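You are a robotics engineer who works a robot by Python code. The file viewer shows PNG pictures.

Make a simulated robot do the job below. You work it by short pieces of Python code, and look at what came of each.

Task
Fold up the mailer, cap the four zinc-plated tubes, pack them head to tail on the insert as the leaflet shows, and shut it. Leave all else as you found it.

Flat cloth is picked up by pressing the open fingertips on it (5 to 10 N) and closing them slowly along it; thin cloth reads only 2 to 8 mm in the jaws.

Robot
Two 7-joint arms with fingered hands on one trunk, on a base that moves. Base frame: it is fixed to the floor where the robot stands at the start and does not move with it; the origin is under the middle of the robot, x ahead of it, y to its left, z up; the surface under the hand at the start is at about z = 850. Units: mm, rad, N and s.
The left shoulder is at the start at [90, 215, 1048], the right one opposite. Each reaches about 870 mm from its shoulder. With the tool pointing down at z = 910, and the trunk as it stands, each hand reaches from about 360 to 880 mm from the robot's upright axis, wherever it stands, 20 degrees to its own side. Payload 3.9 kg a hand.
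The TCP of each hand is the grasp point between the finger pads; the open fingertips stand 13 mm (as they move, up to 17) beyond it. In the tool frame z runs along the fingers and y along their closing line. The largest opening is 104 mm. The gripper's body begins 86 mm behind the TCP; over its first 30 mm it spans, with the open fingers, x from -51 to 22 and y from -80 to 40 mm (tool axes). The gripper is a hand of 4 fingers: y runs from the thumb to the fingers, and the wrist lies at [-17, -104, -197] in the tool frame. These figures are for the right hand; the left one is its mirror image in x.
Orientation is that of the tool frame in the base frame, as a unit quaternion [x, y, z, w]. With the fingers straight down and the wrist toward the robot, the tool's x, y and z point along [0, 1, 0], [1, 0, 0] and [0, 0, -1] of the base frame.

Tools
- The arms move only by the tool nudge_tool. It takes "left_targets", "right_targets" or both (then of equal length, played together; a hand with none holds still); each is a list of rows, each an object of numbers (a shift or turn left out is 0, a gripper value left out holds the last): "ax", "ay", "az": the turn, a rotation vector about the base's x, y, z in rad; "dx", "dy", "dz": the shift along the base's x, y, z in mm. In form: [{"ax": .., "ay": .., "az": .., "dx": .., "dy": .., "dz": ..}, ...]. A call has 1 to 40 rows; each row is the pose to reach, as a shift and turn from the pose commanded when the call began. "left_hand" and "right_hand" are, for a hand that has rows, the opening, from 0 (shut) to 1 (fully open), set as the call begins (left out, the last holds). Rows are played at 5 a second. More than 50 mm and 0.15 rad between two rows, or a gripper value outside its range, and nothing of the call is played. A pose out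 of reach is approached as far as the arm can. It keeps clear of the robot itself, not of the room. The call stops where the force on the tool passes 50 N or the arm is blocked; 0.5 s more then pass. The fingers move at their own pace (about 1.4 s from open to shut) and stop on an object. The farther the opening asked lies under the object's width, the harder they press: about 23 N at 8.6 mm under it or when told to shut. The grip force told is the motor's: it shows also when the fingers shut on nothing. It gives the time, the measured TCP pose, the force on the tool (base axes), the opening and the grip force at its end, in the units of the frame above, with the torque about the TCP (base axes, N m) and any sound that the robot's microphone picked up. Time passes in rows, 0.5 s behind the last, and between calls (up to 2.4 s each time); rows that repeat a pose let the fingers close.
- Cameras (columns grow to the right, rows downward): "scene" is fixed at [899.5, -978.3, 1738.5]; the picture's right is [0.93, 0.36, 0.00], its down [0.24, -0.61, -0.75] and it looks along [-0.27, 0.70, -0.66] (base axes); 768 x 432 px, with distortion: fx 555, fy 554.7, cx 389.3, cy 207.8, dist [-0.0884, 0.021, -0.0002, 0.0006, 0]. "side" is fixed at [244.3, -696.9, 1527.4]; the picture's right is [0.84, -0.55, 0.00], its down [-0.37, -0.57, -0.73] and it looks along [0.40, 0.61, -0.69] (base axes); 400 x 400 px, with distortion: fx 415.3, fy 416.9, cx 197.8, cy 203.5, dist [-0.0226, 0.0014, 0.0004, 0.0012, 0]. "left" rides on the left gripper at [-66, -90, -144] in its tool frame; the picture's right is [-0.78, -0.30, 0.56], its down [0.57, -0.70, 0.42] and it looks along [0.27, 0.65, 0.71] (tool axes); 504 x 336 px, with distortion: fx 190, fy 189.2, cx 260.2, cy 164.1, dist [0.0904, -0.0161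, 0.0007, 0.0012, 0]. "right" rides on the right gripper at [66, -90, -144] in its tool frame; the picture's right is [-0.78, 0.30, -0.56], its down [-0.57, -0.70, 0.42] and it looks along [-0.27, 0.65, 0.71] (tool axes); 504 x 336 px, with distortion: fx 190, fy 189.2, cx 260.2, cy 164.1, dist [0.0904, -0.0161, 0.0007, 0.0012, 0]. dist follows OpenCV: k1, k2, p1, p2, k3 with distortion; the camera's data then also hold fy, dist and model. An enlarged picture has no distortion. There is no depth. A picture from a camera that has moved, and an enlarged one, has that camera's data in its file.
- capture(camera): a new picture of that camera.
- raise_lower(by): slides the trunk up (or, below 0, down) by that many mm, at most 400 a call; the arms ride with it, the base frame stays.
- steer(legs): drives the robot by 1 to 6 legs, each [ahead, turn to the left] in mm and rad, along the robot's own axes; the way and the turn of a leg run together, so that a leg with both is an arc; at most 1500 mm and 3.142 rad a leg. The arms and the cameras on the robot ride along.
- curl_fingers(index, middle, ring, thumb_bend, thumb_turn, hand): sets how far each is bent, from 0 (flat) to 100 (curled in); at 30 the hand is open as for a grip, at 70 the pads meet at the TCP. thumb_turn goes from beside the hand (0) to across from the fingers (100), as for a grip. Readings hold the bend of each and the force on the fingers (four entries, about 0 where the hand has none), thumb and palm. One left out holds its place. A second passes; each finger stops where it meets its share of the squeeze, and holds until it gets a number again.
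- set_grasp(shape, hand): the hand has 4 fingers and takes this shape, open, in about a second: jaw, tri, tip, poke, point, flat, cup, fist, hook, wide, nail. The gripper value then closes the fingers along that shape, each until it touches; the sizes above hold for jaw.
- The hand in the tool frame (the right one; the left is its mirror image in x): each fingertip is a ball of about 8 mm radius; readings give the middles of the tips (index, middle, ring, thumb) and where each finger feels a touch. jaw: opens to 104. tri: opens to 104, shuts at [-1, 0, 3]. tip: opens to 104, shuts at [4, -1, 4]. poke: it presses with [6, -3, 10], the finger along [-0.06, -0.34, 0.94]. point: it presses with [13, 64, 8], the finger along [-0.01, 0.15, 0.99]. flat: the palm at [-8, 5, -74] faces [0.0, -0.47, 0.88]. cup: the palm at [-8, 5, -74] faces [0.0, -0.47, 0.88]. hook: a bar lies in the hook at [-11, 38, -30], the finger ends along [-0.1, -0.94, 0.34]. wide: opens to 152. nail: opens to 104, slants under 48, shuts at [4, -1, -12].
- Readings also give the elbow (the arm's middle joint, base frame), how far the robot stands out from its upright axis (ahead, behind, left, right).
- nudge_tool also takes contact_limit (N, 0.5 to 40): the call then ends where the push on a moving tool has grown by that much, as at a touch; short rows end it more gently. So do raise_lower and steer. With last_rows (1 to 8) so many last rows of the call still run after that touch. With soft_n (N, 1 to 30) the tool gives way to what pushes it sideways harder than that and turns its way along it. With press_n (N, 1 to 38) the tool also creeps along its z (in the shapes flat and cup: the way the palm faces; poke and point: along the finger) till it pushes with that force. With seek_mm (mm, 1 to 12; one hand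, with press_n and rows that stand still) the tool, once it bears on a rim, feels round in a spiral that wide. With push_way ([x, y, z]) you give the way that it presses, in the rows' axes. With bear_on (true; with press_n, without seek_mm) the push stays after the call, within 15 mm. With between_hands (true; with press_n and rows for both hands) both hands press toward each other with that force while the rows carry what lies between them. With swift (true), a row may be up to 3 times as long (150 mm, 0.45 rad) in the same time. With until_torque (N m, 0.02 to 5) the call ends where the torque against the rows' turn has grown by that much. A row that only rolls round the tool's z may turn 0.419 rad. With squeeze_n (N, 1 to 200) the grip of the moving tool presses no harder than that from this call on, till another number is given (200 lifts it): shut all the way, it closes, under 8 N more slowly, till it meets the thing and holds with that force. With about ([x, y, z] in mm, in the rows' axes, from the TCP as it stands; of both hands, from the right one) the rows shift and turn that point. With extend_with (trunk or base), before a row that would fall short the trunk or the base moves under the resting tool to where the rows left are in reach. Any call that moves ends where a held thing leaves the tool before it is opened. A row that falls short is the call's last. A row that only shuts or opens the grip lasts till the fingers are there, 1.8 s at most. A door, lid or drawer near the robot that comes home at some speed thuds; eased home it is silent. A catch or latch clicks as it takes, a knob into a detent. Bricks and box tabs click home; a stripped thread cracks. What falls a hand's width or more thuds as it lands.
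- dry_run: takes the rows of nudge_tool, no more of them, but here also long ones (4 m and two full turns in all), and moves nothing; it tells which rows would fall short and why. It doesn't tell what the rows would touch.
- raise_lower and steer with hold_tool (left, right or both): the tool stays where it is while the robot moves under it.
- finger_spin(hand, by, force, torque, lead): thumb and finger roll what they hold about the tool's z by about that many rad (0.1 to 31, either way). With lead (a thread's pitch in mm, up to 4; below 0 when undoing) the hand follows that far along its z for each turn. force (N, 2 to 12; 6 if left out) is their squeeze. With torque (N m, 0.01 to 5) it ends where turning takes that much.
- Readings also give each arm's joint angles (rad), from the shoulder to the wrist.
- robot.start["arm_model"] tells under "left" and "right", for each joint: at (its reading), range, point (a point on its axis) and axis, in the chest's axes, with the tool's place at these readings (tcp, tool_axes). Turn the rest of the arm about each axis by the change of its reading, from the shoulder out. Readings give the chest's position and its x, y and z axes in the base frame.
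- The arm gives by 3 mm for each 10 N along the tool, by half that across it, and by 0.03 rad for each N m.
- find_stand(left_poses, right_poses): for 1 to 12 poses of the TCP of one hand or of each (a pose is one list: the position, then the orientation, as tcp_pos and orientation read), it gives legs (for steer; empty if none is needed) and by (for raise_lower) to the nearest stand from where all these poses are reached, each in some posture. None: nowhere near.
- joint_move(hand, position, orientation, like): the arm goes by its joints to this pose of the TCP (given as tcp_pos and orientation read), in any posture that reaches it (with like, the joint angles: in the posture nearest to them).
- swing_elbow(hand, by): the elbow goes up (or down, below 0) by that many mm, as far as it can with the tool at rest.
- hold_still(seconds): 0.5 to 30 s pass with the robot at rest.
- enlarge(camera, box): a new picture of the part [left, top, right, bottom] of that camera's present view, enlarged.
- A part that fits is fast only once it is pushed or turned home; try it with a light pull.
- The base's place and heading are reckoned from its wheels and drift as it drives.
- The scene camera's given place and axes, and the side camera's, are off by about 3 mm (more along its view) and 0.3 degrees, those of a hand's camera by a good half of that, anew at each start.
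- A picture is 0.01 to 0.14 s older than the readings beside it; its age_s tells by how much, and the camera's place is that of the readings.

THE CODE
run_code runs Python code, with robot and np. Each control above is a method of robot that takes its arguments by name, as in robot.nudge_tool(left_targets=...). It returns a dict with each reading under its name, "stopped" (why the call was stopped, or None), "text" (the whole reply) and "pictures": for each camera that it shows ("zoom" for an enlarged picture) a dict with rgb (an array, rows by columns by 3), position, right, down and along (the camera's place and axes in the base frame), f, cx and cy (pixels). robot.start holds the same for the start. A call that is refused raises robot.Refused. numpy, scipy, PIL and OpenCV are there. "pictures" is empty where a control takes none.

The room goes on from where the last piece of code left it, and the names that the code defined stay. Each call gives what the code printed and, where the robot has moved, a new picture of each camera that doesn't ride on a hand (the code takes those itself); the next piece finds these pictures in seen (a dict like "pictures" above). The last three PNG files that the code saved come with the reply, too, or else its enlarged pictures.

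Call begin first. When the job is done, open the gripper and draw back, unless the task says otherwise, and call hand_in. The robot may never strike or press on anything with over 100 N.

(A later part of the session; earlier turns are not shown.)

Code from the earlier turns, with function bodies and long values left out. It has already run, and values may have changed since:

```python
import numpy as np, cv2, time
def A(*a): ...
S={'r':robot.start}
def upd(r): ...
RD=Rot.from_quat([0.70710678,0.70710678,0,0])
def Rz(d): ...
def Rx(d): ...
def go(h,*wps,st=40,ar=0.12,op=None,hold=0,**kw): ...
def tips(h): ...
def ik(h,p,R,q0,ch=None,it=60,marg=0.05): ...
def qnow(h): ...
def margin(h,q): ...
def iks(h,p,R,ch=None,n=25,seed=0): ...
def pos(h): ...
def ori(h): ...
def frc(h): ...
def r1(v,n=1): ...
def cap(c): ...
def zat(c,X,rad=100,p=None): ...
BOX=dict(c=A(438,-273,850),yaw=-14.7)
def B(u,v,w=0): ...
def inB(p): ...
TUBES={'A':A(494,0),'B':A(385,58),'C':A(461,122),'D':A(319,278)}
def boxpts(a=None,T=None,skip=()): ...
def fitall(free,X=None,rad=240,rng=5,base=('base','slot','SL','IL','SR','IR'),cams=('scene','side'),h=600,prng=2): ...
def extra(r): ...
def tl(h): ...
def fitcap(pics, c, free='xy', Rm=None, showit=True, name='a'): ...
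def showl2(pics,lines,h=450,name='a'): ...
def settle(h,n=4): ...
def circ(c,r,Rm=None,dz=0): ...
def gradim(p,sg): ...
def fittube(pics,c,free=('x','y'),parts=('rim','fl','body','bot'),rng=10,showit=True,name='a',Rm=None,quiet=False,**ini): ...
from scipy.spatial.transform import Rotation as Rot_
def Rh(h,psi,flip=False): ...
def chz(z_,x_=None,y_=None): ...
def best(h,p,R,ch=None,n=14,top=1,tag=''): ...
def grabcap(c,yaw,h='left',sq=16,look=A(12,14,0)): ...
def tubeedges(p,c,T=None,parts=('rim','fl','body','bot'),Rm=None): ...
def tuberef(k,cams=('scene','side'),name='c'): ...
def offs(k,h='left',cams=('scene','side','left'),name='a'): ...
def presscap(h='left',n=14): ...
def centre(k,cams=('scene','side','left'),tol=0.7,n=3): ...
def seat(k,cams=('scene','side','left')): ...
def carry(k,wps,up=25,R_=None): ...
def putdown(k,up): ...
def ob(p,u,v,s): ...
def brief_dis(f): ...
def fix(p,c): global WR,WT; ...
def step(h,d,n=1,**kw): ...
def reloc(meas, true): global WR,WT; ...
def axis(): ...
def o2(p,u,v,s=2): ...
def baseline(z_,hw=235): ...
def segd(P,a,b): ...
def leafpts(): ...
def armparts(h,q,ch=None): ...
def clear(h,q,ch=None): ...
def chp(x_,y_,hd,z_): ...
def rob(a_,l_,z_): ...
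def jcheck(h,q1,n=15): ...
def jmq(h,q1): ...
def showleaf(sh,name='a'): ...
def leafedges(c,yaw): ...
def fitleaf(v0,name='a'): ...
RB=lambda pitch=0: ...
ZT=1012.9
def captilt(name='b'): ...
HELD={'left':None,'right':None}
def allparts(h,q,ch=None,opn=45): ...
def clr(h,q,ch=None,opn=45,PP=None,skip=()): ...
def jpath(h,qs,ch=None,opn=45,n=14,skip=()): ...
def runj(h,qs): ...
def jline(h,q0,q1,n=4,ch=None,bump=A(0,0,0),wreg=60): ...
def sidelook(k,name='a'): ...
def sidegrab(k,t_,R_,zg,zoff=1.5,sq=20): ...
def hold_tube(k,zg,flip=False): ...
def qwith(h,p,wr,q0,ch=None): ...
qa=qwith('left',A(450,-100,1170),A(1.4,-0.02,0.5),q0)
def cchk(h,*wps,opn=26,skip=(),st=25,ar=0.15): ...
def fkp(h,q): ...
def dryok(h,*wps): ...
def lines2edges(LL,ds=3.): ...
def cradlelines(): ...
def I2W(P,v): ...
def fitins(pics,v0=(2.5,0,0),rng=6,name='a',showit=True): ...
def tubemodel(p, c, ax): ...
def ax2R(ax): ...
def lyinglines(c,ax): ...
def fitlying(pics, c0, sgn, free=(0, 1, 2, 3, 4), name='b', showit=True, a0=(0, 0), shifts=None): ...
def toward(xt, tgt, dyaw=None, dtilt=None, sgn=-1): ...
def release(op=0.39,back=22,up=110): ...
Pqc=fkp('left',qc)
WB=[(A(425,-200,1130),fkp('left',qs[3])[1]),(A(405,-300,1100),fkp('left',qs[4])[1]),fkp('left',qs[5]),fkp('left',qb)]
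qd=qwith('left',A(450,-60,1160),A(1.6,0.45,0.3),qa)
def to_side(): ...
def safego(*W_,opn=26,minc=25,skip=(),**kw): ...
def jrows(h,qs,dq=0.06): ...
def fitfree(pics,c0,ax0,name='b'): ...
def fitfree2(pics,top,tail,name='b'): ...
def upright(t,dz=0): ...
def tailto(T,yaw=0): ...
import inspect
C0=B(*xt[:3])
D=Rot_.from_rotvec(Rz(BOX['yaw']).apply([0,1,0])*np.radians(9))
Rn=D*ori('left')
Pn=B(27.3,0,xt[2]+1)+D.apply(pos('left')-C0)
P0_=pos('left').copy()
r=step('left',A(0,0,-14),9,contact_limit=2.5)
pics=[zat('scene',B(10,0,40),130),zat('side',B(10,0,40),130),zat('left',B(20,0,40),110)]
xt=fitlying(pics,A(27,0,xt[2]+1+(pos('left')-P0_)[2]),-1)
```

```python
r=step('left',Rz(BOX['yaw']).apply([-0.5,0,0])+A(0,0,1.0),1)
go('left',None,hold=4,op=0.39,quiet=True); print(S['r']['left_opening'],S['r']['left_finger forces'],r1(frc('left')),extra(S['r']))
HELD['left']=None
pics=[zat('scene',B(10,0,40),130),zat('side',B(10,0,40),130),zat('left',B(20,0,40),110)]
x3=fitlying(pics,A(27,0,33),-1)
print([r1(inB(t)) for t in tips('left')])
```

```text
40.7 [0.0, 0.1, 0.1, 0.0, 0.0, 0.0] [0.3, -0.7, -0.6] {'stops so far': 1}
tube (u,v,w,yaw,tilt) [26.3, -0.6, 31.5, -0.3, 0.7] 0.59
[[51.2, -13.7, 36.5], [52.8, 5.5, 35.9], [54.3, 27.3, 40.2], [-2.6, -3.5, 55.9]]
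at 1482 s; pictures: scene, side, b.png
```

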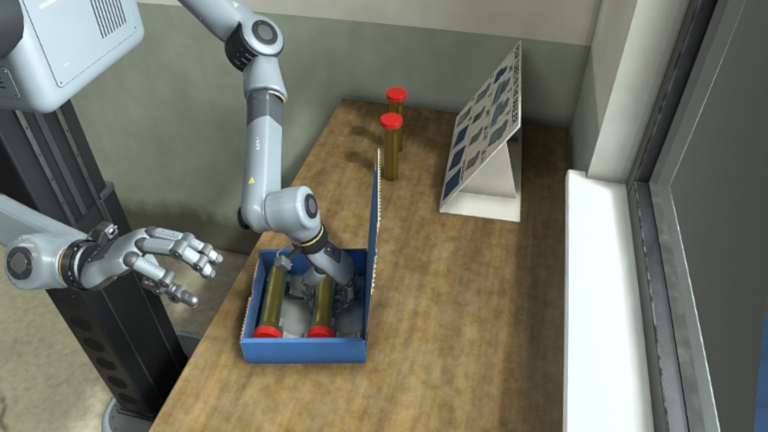

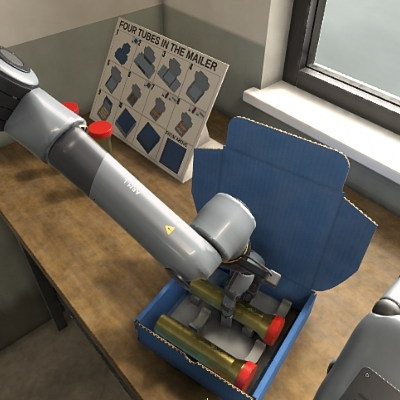

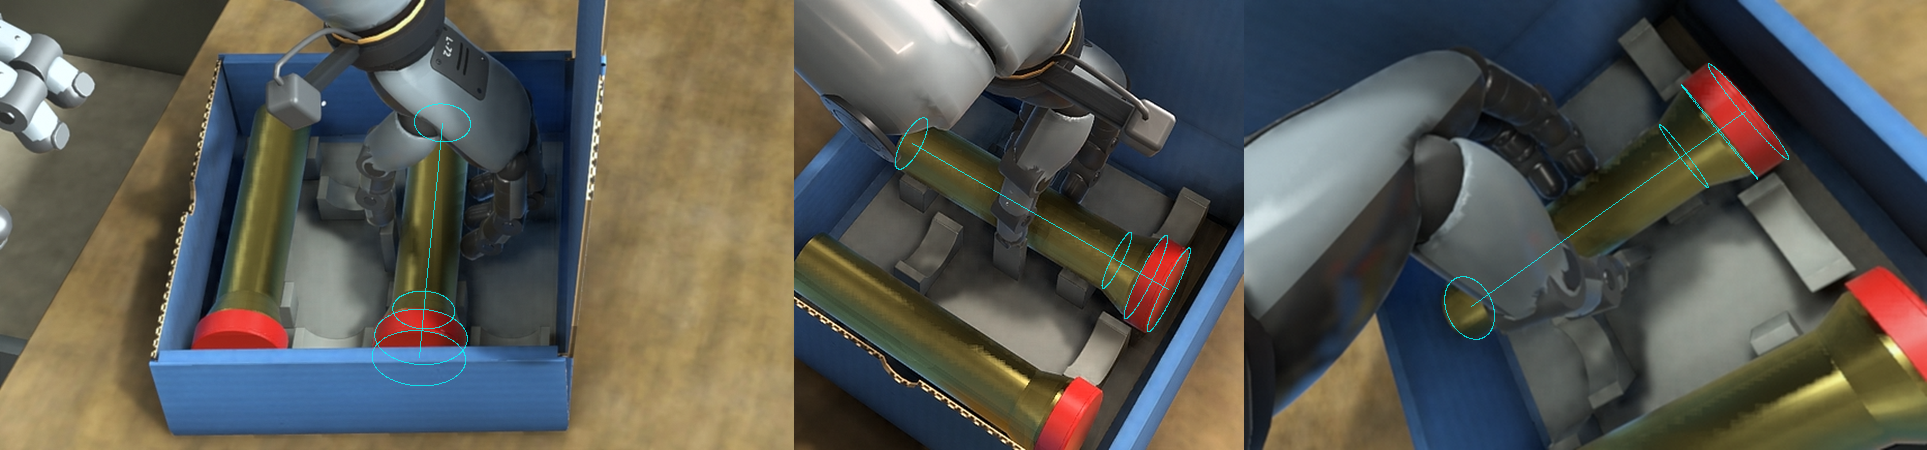

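```python
r=step('left',A(0,0,30),6,contact_limit=3); print(r['stopped'])
print([ (r1(w[0]) , r1(w[1].as_quat(),2)) for w in WB]); print(r1(Pqc[0]),qa,qd)
safego((B(10,0,120),RB(-10)),(B(-20,0,190),RB(0)),opn=40,minc=0,st=25)
settle('left')
pics=[zat('scene',B(0,0,40),150),zat('side',B(0,0,40),150),zat('left',B(0,0,40),150)]
x3=fitlying(pics,A(27,0,33),-1,name='a'); x1=fitlying(pics,A(-73,0,33),-1,showit=False)
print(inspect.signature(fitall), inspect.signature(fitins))
```

```text
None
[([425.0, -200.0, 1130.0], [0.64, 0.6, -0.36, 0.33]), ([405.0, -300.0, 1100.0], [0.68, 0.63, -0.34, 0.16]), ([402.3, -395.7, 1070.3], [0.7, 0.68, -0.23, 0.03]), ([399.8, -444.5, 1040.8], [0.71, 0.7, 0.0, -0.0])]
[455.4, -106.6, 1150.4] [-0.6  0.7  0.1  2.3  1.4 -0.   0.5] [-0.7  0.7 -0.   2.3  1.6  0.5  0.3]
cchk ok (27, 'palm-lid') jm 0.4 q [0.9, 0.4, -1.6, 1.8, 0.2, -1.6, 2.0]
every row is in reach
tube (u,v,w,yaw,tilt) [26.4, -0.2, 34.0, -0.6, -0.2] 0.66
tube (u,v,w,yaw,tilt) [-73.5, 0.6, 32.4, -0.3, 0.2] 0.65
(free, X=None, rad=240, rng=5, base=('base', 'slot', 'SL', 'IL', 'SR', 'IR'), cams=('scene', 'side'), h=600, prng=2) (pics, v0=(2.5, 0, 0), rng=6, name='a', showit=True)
at 1486 s; pictures: scene, side, a.png
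```

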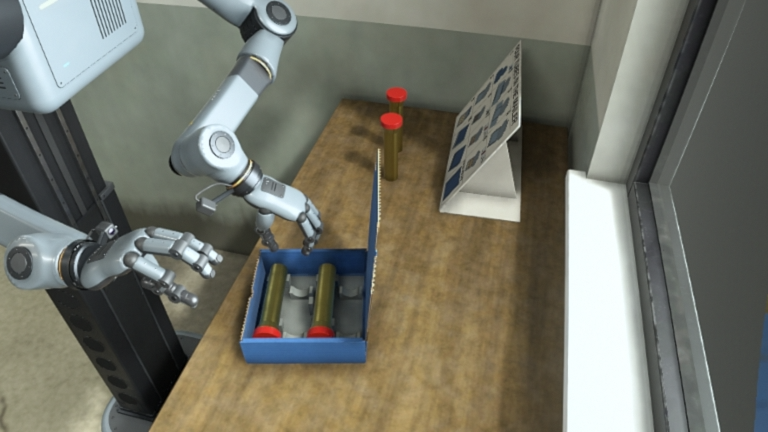

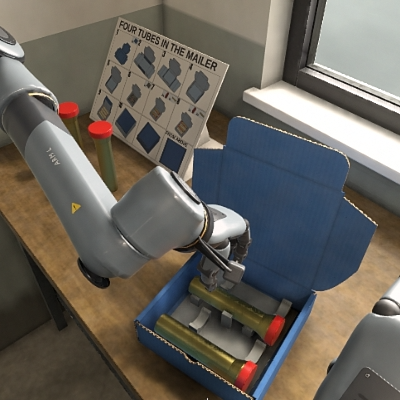

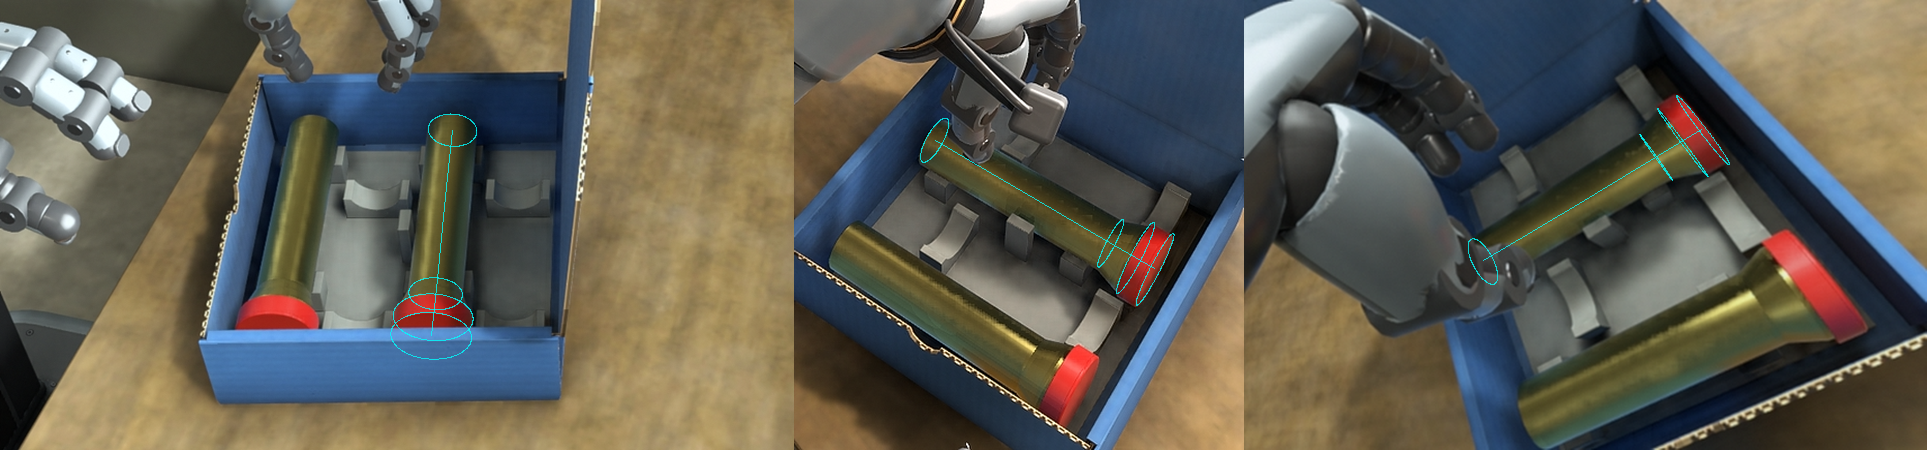

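```python
pa=[zat('scene',np.r_[TUBES['A'],ZT],80),zat('side',np.r_[TUBES['A'],ZT],80)]
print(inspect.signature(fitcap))
tA=TUBES['A']
for psi in (20,30,40,50,60):
    R_=Rh('left',psi,True); zt=R_.apply([0,0,1]); G=np.r_[tA,942]
    Wp=[(A(400,-380,1080),Rz(0)*Rx(25)*RD),(A(420,-250,1080),Rz((psi-90)*0.5)*Rx(60)*RD),(G-zt*110+A(0,0,70),R_),(G-zt*90,R_),(G,R_)]
    print(psi,end=' '); cchk('left',*Wp,opn=70,skip=('A',))
    print('  cam',r1(G+R_.apply([-66,-90,-144])),'wrist',r1(G+R_.apply([17,-104,-197])))
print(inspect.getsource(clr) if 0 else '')
```

```text
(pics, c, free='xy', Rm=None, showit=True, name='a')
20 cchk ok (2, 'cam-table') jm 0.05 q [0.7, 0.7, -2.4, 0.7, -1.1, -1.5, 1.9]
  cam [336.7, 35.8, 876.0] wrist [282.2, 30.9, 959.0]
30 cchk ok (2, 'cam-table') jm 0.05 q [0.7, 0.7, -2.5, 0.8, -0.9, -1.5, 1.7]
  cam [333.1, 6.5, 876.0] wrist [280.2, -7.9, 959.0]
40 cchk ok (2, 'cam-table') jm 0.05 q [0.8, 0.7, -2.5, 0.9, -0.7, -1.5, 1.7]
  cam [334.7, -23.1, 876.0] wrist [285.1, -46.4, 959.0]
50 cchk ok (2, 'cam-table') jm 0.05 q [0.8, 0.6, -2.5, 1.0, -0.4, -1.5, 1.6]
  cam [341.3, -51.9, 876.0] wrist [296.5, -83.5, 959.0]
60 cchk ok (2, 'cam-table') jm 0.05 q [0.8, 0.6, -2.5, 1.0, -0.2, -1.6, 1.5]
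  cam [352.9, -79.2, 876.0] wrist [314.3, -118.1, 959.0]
at 1486 s; pictures: 1993_zoom.png, 1995_zoom.png
```

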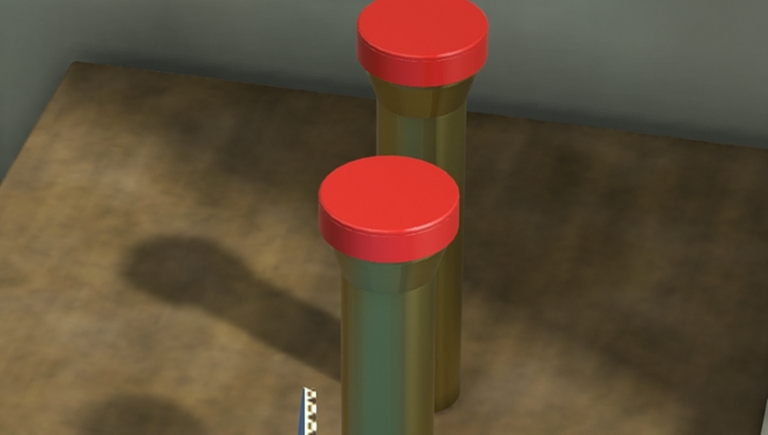

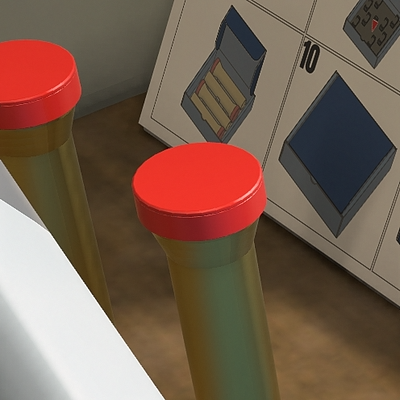

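```python
print([j['range'] for j in robot.start['arm_model']['left']['joints']] if 'joints' in robot.start['arm_model']['left'] else robot.start['arm_model']['left'].keys())
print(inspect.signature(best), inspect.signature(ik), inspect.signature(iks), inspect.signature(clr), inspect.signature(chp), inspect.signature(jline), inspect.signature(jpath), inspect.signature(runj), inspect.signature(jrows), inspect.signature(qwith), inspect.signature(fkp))
for psi in (20,35,50,65):
  for tilt in (0,8):
    R_=Rot_.from_rotvec(Rz(psi).apply([0,1,0])*np.radians(tilt))*Rh('left',psi,True); G=np.r_[tA,942]
    print(psi,tilt,best('left',G,R_))
```

```text
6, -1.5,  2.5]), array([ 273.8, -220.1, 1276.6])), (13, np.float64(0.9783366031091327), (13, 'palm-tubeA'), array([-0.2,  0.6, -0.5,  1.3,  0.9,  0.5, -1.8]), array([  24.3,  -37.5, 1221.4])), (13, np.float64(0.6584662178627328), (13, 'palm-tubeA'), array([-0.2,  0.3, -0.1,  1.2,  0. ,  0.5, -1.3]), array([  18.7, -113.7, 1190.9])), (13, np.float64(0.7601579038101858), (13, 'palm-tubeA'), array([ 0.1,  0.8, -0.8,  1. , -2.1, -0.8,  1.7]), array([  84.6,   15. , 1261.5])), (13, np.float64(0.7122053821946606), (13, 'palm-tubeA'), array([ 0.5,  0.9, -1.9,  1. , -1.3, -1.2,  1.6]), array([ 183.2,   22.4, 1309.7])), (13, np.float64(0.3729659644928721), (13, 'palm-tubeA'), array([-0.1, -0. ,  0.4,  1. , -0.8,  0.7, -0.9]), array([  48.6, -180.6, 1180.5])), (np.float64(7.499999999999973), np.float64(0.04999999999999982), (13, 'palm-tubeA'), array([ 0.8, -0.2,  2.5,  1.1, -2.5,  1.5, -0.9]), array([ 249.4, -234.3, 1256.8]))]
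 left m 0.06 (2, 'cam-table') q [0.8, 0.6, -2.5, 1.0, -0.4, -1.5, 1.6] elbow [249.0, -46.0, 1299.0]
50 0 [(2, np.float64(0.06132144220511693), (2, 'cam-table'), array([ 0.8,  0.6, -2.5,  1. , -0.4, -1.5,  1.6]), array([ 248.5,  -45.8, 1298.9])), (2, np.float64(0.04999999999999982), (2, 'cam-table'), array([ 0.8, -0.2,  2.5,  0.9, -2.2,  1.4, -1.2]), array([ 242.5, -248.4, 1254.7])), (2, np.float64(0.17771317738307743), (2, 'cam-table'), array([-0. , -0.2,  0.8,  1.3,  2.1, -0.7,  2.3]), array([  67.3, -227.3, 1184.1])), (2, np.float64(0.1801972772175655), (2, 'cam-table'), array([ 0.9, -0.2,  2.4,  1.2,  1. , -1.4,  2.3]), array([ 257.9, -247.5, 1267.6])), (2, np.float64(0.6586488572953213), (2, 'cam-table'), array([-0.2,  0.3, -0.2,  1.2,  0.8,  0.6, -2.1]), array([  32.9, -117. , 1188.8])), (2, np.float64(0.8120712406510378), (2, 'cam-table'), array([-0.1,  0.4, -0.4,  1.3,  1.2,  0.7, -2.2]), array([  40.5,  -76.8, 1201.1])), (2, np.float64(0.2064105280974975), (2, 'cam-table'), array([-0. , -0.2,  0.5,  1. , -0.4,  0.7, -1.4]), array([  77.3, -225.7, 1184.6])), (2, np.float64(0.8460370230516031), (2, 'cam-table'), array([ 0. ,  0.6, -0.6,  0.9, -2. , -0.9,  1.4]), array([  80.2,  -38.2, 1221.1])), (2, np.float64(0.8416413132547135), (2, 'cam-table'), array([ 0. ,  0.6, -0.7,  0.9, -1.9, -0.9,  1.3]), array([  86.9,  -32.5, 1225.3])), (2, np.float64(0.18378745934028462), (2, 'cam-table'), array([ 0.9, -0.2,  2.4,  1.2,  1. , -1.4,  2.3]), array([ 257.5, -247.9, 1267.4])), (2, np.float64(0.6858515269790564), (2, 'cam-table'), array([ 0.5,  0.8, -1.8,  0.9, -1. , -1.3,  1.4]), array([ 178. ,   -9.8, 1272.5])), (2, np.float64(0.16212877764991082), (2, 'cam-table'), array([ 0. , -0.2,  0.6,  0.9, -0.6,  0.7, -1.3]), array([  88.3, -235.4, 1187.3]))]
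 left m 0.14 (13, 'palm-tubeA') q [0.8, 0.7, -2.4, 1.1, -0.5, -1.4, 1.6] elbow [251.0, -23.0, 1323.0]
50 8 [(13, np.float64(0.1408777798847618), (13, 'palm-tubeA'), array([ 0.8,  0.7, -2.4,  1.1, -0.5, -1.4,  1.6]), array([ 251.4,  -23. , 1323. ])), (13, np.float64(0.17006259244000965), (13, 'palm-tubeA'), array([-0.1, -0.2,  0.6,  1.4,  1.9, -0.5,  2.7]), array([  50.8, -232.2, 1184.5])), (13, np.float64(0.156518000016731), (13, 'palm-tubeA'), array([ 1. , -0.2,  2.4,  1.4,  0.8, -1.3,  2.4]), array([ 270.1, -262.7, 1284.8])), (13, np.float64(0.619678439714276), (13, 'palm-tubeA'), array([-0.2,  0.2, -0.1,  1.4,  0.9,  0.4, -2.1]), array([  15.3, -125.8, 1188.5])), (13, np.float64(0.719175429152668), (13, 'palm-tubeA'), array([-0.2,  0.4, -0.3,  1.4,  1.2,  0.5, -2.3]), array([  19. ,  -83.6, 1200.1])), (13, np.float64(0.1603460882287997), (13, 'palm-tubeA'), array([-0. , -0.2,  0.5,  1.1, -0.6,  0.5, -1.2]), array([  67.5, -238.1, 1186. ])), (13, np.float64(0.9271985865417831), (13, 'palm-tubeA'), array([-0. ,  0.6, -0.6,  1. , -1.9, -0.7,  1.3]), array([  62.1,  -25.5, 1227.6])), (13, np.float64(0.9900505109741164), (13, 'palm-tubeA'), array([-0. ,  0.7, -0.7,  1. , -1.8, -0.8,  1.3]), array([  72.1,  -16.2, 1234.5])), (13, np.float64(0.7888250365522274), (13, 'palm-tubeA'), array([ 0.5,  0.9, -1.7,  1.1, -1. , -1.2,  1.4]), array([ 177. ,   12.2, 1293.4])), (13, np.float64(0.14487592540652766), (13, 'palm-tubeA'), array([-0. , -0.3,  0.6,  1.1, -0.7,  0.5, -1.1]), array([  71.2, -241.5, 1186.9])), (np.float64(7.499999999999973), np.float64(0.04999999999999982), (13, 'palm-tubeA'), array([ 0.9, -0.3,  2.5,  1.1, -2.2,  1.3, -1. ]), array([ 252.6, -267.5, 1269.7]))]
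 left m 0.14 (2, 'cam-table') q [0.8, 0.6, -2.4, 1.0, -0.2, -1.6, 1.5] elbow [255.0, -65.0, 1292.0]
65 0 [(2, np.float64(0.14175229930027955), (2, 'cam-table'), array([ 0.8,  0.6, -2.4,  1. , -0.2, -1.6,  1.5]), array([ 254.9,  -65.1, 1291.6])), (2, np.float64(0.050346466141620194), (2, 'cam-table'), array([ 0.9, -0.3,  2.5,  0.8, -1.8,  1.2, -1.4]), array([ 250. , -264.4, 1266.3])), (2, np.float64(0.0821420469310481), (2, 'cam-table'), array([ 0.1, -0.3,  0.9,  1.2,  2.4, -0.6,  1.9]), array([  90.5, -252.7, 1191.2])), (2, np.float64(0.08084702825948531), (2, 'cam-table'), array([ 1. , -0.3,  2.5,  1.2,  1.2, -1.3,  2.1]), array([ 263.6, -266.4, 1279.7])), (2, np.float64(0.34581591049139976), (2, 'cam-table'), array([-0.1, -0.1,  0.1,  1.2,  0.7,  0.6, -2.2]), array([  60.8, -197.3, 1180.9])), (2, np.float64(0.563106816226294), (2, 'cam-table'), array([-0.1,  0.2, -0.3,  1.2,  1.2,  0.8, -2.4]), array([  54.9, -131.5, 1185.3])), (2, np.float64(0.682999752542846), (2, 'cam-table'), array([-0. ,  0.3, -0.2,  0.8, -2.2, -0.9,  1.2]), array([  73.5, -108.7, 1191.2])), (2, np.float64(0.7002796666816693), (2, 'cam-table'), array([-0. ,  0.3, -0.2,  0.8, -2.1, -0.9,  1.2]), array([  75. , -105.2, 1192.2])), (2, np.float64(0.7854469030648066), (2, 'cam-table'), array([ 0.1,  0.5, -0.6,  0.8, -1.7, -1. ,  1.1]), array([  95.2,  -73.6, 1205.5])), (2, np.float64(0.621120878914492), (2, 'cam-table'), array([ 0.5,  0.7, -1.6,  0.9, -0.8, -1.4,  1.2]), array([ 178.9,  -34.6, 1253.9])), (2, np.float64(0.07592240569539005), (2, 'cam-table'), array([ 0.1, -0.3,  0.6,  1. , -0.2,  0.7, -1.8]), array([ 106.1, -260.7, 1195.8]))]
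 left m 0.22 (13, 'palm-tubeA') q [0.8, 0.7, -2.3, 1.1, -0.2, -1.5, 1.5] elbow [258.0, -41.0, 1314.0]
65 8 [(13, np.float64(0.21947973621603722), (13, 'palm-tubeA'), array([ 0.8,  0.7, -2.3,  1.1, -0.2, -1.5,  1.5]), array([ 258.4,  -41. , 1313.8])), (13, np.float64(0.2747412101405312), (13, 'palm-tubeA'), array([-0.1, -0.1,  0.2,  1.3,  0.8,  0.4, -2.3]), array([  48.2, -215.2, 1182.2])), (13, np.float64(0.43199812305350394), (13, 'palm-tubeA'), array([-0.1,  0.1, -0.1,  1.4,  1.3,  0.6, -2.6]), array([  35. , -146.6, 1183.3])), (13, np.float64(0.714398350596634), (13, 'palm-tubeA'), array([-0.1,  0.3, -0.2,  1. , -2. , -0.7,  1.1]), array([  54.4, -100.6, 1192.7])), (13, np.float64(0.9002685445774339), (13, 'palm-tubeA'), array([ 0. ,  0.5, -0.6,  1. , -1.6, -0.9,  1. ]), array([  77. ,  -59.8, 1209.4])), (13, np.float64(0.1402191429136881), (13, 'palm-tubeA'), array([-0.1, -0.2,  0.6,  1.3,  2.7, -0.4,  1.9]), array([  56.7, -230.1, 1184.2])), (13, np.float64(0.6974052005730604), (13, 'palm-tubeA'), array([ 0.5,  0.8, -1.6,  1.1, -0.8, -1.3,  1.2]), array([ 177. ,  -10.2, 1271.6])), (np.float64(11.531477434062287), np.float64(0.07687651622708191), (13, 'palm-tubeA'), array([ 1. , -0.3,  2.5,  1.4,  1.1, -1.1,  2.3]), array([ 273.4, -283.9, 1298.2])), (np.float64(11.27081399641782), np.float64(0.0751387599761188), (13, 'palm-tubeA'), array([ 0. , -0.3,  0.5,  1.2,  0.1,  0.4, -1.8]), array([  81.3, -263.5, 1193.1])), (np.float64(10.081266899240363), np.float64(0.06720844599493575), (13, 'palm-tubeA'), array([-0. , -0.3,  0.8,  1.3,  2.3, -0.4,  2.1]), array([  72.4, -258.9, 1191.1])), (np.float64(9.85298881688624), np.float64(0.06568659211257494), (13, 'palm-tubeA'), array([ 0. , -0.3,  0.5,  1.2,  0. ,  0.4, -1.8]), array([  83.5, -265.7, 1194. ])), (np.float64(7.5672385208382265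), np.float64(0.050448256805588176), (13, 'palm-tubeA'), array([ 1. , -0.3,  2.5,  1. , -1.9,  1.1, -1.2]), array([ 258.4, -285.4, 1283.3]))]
at 1486 s; pictures: none, as the robot has not moved
```

```python
RF=lambda psi,tilt=5: Rot_.from_rotvec(Rz(psi).apply([0,1,0])*np.radians(tilt))*Rh('left',psi,True)
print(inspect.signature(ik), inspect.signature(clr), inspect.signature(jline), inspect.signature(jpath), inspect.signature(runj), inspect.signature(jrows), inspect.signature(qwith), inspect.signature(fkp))
R_=RF(45); zt=R_.apply([0,0,1]); G=np.r_[tA,941]; Pre=G-zt*95+A(0,0,70)
qf,ok=ik('left',Pre,R_,A(0.35,1.0,-1.5,1.4,-1.2,-1.4,1.2)); print(ok,r1(qf,2),r1(margin('left',qf),2))
q0=qnow('left'); print(r1(q0,2))
jpath('left',[q0,qf])
for s in np.linspace(0,1,7):
    q=q0+(qf-q0)*s; o=fkp('left',q); print(r1(o[0]),r1(o[1].apply([0,0,1]),2),clr('left',q,None,70,boxpts(),()))
```

```text
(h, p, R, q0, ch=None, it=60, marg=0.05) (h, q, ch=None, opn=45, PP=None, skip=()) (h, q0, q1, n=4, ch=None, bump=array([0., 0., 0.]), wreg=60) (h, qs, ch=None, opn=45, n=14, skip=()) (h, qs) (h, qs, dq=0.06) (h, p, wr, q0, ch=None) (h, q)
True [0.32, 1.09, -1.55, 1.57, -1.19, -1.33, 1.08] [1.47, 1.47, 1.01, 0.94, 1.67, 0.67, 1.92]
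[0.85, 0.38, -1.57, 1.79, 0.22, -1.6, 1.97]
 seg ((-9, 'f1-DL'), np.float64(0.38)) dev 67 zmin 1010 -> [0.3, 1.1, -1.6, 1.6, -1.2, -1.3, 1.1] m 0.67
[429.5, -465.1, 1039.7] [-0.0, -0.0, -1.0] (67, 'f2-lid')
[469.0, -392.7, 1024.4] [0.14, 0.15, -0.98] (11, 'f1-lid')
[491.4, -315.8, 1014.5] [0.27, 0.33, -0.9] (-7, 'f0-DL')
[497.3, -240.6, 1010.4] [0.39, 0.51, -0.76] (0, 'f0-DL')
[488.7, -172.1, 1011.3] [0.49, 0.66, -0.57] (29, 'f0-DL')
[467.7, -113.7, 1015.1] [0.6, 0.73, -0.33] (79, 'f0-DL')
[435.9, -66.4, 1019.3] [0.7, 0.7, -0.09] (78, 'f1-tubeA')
at 1486 s; pictures: none, as the robot has not moved
```

```python
qs=[q0]
for s,p in ((0.25,A(405,-380,1075)),(0.5,A(405,-270,1085)),(0.75,A(410,-165,1065))):
    q=q0+(qf-q0)*s; o=fkp('left',q); q,ok=ik('left',p,o[1],q); qs.append(q); print(ok,r1(q,2))
qs.append(qf)
jpath('left',qs,opn=70)
QF=qs
WF=[fkp('left',q)[:2] for q in qs]
print(r1(WF[-1][0]))
```

```text
True [0.68, 0.54, -1.59, 2.0, -0.18, -1.82, 1.73]
True [0.52, 0.79, -1.6, 2.07, -0.57, -1.78, 1.4]
True [0.38, 1.01, -1.58, 1.93, -0.9, -1.58, 1.18]
 seg ((66, 'f1-lid'), np.float64(0.23)) dev 4 zmin 1040 -> [0.7, 0.5, -1.6, 2.0, -0.2, -1.8, 1.7] m 0.19
 seg ((59, 'f0-DL'), np.float64(0.92)) dev 5 zmin 1075 -> [0.5, 0.8, -1.6, 2.1, -0.6, -1.8, 1.4] m 0.23
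 seg ((55, 'f0-DL'), np.float64(0.15)) dev 5 zmin 1065 -> [0.4, 1.0, -1.6, 1.9, -0.9, -1.6, 1.2] m 0.43
 seg ((78, 'f1-tubeA'), np.float64(1.0)) dev 5 zmin 1019 -> [0.3, 1.1, -1.6, 1.6, -1.2, -1.3, 1.1] m 0.67
[435.9, -66.4, 1019.3]
at 1486 s; pictures: none, as the robot has not moved
```

```python
runj('left',qs); go('left',None,hold=2,op=0.7,quiet=True); settle('left')
print(r1(qnow('left'),2), r1(pos('left')))
pa=[zat('scene',np.r_[TUBES['A'],ZT],70),zat('side',np.r_[TUBES['A'],ZT],70)]
print(fitcap(pa,np.r_[TUBES['A'],ZT],showit=False))
cam_=pos('left')+ori('left').apply([-66,-90,-144]); print(r1(cam_))
showl2([zat('scene',cam_+A(40,0,0),150),zat('side',cam_+A(40,0,0),150),cap('left')],[circ(cam_,15),circ(np.r_[TUBES['A'],850],17.7),circ(np.r_[TUBES['A'],1027],26)],name='a')
```

```text
q [0.28, 1.09, -1.51, 1.57, -1.22, -1.31, 1.08] [436.9, -67.5, 1019.4] F [0.0, -0.9, -1.1]
[0.28, 1.09, -1.51, 1.57, -1.22, -1.31, 1.07] [436.5, -67.4, 1019.0]
cap [502.7, 0.5, 1012.9, 26.0, 14.3, 0.0, 0.0] inl 0.51
[ 502.7    0.5 1012.9   26.    14.3    0.     0. ]
[267.2, -109.0, 966.1]
at 1496 s; pictures: scene, side, a.png
```

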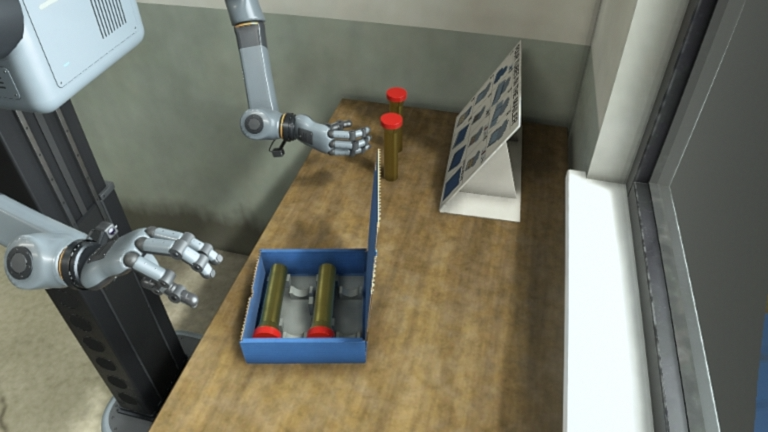

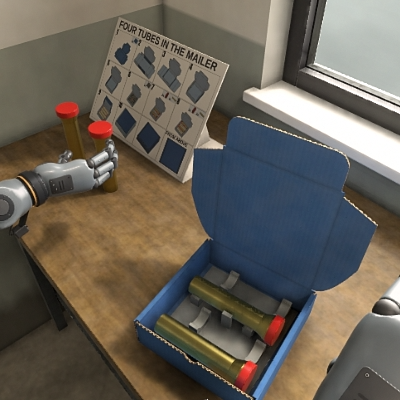

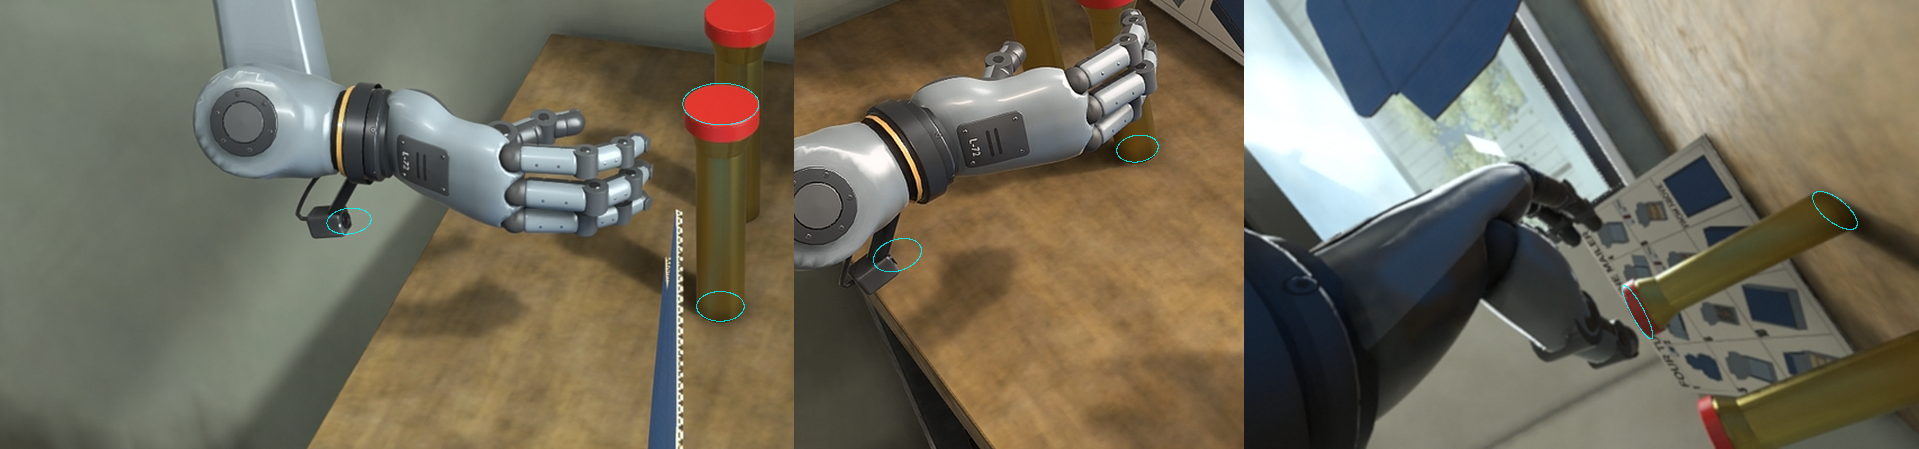

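```python
R_=RF(45); zt=R_.apply([0,0,1]); tA=TUBES['A']-A(1,1.5); G=np.r_[tA,941]
cchk('left',(G-zt*55,R_),(G,R_),opn=70,skip=('A',)); print(dryok('left',(G-zt*55,R_),(G,R_)))
r=go('left',(G-zt*70+A(0,0,25),R_),st=20,quiet=True); r=go('left',(G-zt*50,R_),st=6,contact_limit=3,quiet=True); print(r['stopped']); settle('left')
t2=sidelook('A'); print(t2,tA, r1(Rz(-45).apply(np.r_[t2-tA,0])))
```

```text
cchk ok (14, 'cam-table') jm 0.71 q [0.4, 0.9, -1.5, 1.0, -1.3, -1.2, 1.4]
every row is in reach
True
None
tube {'x': 501.7, 'y': -1.4} score 0.75
[501.7  -1.4] [501.8  -1. ] [-0.4, -0.2, 0.0]
at 1500 s; pictures: scene, side, a.png
```

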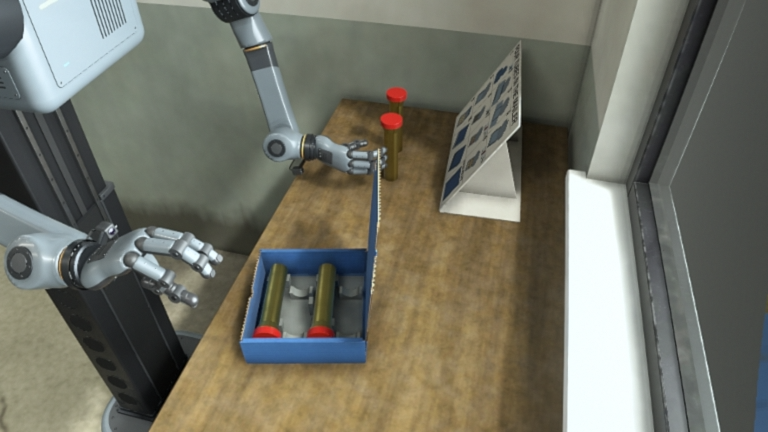

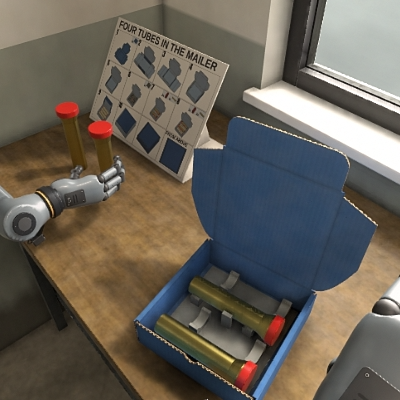

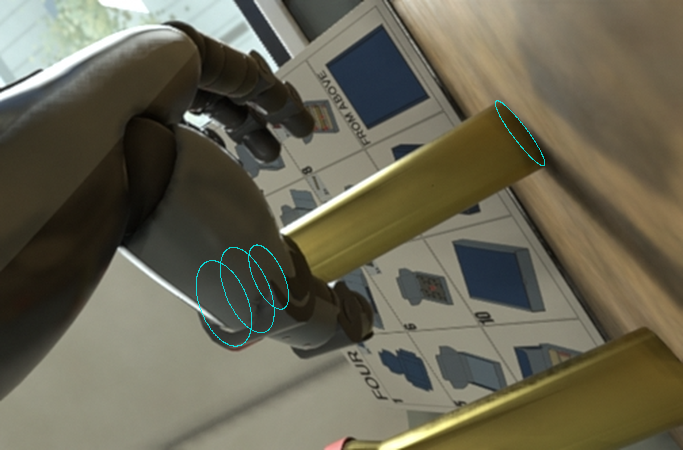

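```python
tA=(t2+tA)/2
Pg=sidegrab('A',tA,R_,940.5,zoff=0,sq=30)
ends=hold_tube('A',Pg[2],flip=True); print(ends,HELD)
settle('left')
showl2([zat('scene',pos('left'),130),zat('side',pos('left'),130),zat('left',pos('left'),130)],[circ(np.r_[pos('left')[:2],850+pos('left')[2]-Pg[2]],17.7),circ(np.r_[pos('left')[:2],1027+pos('left')[2]-Pg[2]],26)],name='b')
```

```text
err [-0.7, -0.6, 0.7]
grip 27.7 [12.0, 6.8, 3.6, 0.0, 22.9, 0.0] [[-9.6, 16.6, 4.7], [11.5, 16.7, 4.1], [30.8, 17.1, 0.7], [0.3, -18.3, 2.7]] [[-9.3, 22.2, 3.9], [10.8, 21.9, 4.0], [30.9, 22.3, 0.6], [-0.0, -23.8, 3.4]] [0.2, -0.1, 0.5]
weight [0.02, -0.04, -2.96] [-0.021, -0.008, -0.03] [[-8.7, 18.5, 4.0], [11.2, 16.6, 3.5], [30.8, 16.1, 0.1], [0.8, -17.8, 2.2]] [13.1, 6.7, 3.0, 0.0, 23.2, 0.1]
(np.float64(85.89999999999998), np.float64(-91.10000000000002)) {'left': (array([65.9,  0. ,  2. ]), array([-71.1,   0. ,   2. ])), 'right': None}
at 1510 s; pictures: scene, side, a.png, b.png
```

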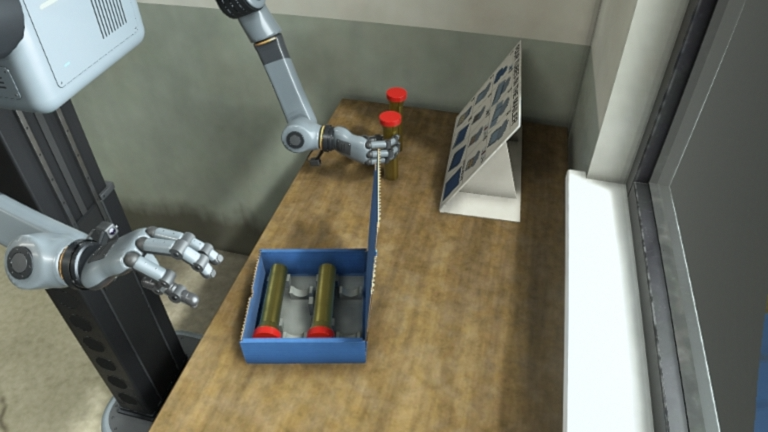

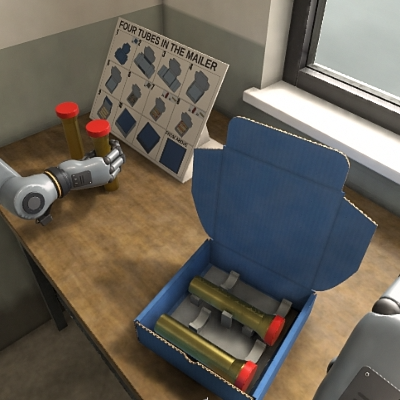

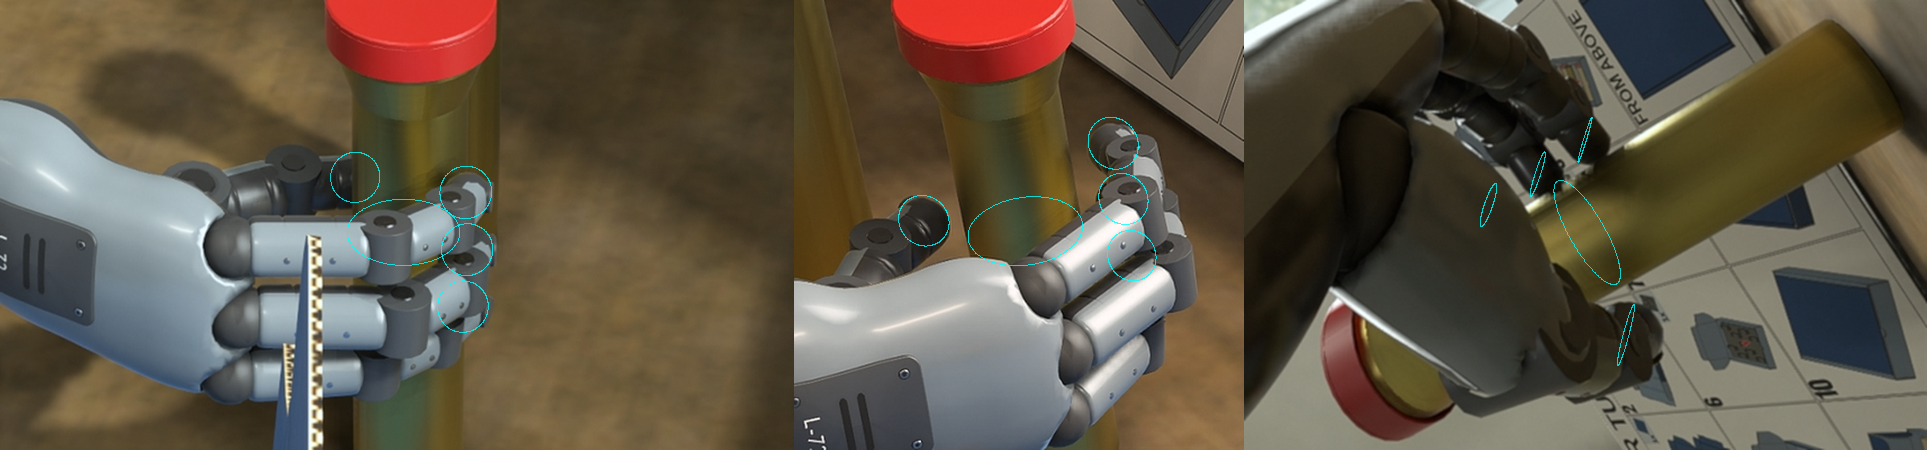

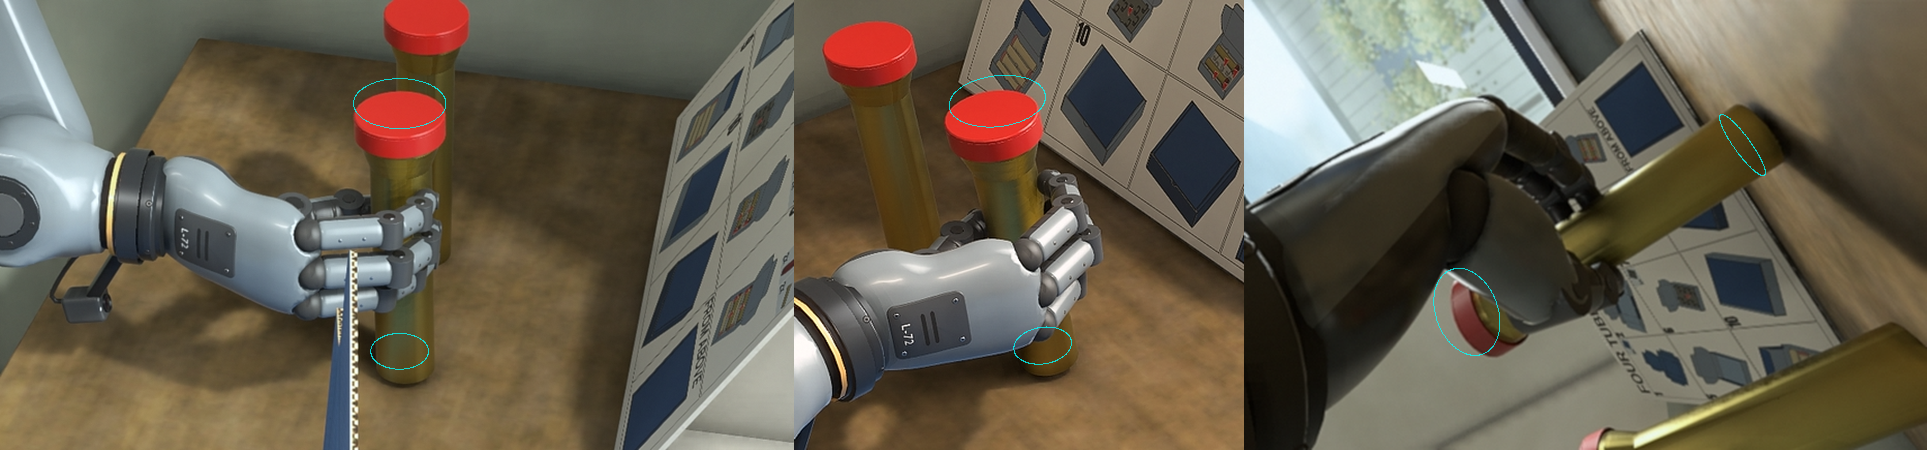

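```python
print(r1(Pg),r1(pos('left')),r1(tl('left')),S['r']['left_opening'])
def capfit(z0):
    c=np.r_[pos('left')[:2],z0]; pa=[zat('scene',c,60),zat('side',c,60)]
    return fitcap(pa,c,free='xyz',showit=False)
capfit(ZT+5)
r=robot.hold_still(seconds=3); upd(r); print(r['left_mean force'],S['r']['left_finger forces'],S['r']['left_touch'])
capfit(ZT+5); print(r1(pos('left')))
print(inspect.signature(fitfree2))
```

```text
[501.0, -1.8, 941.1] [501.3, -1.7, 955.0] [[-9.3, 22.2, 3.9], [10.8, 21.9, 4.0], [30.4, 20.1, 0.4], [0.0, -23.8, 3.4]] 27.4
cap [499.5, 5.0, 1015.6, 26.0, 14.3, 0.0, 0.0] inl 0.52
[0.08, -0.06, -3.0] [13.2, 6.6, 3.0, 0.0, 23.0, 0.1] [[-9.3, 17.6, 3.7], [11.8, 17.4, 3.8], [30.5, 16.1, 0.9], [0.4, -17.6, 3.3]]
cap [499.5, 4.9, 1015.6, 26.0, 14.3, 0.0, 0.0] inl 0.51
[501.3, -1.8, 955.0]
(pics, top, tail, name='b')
at 1513 s; pictures: scene, side, 2047_zoom.png, 2050_zoom.png, 2052_zoom.png
```

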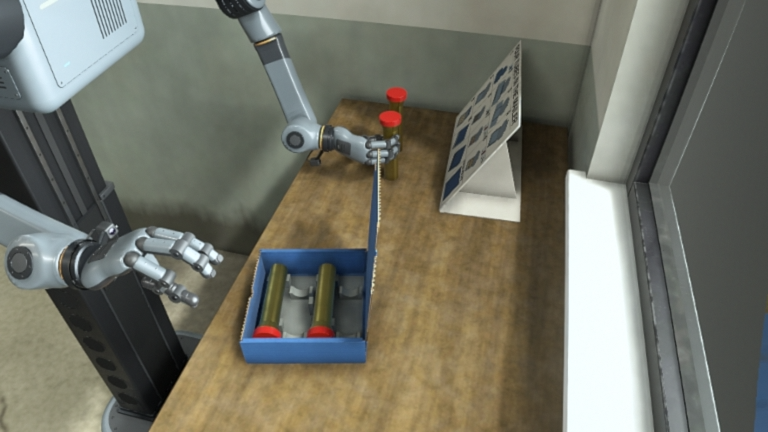

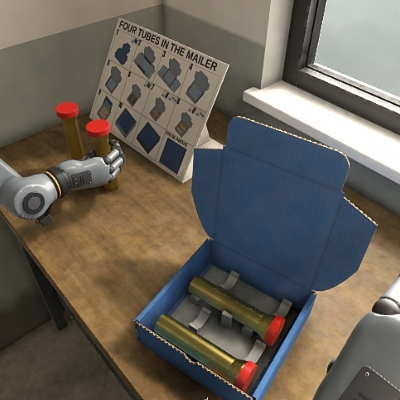

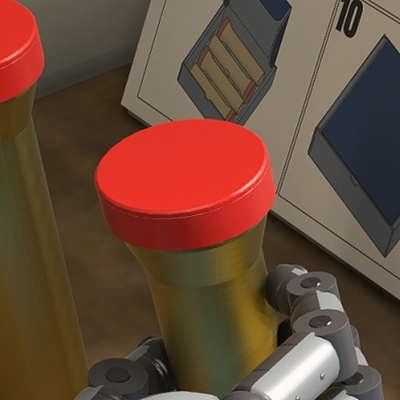

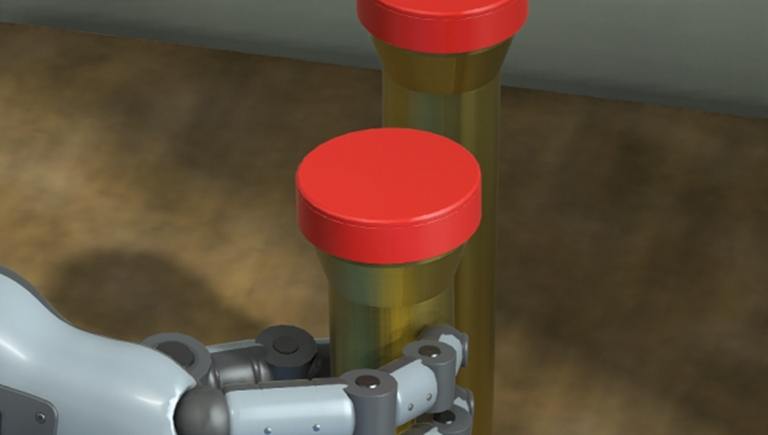

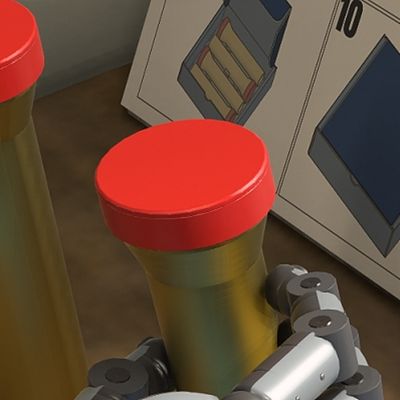

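```python
P_=pos('left'); pics=[zat('scene',P_,130),zat('side',P_,130),zat('left',P_,130)]
o=fitfree2(pics,A(501,0,1032),A(501,-1,855)); print(o)
showl2([zat('scene',P_,60),zat('side',P_,60)],[circ(t__,8,Rx(50)) for t__ in tips('left')],name='a')
```

```text
tool [-11.9, -1.4, 3.4] [1.0, -0.05, -0.08] box tail [166.1, 432.3, 4.4] cap [161.9, 439.8, 181.2] tilt 2.8 0.66
(array([501.9,   0.8, 942.8]), array([-0.,  0.,  1.]))
at 1513 s; pictures: b.png, a.png
```

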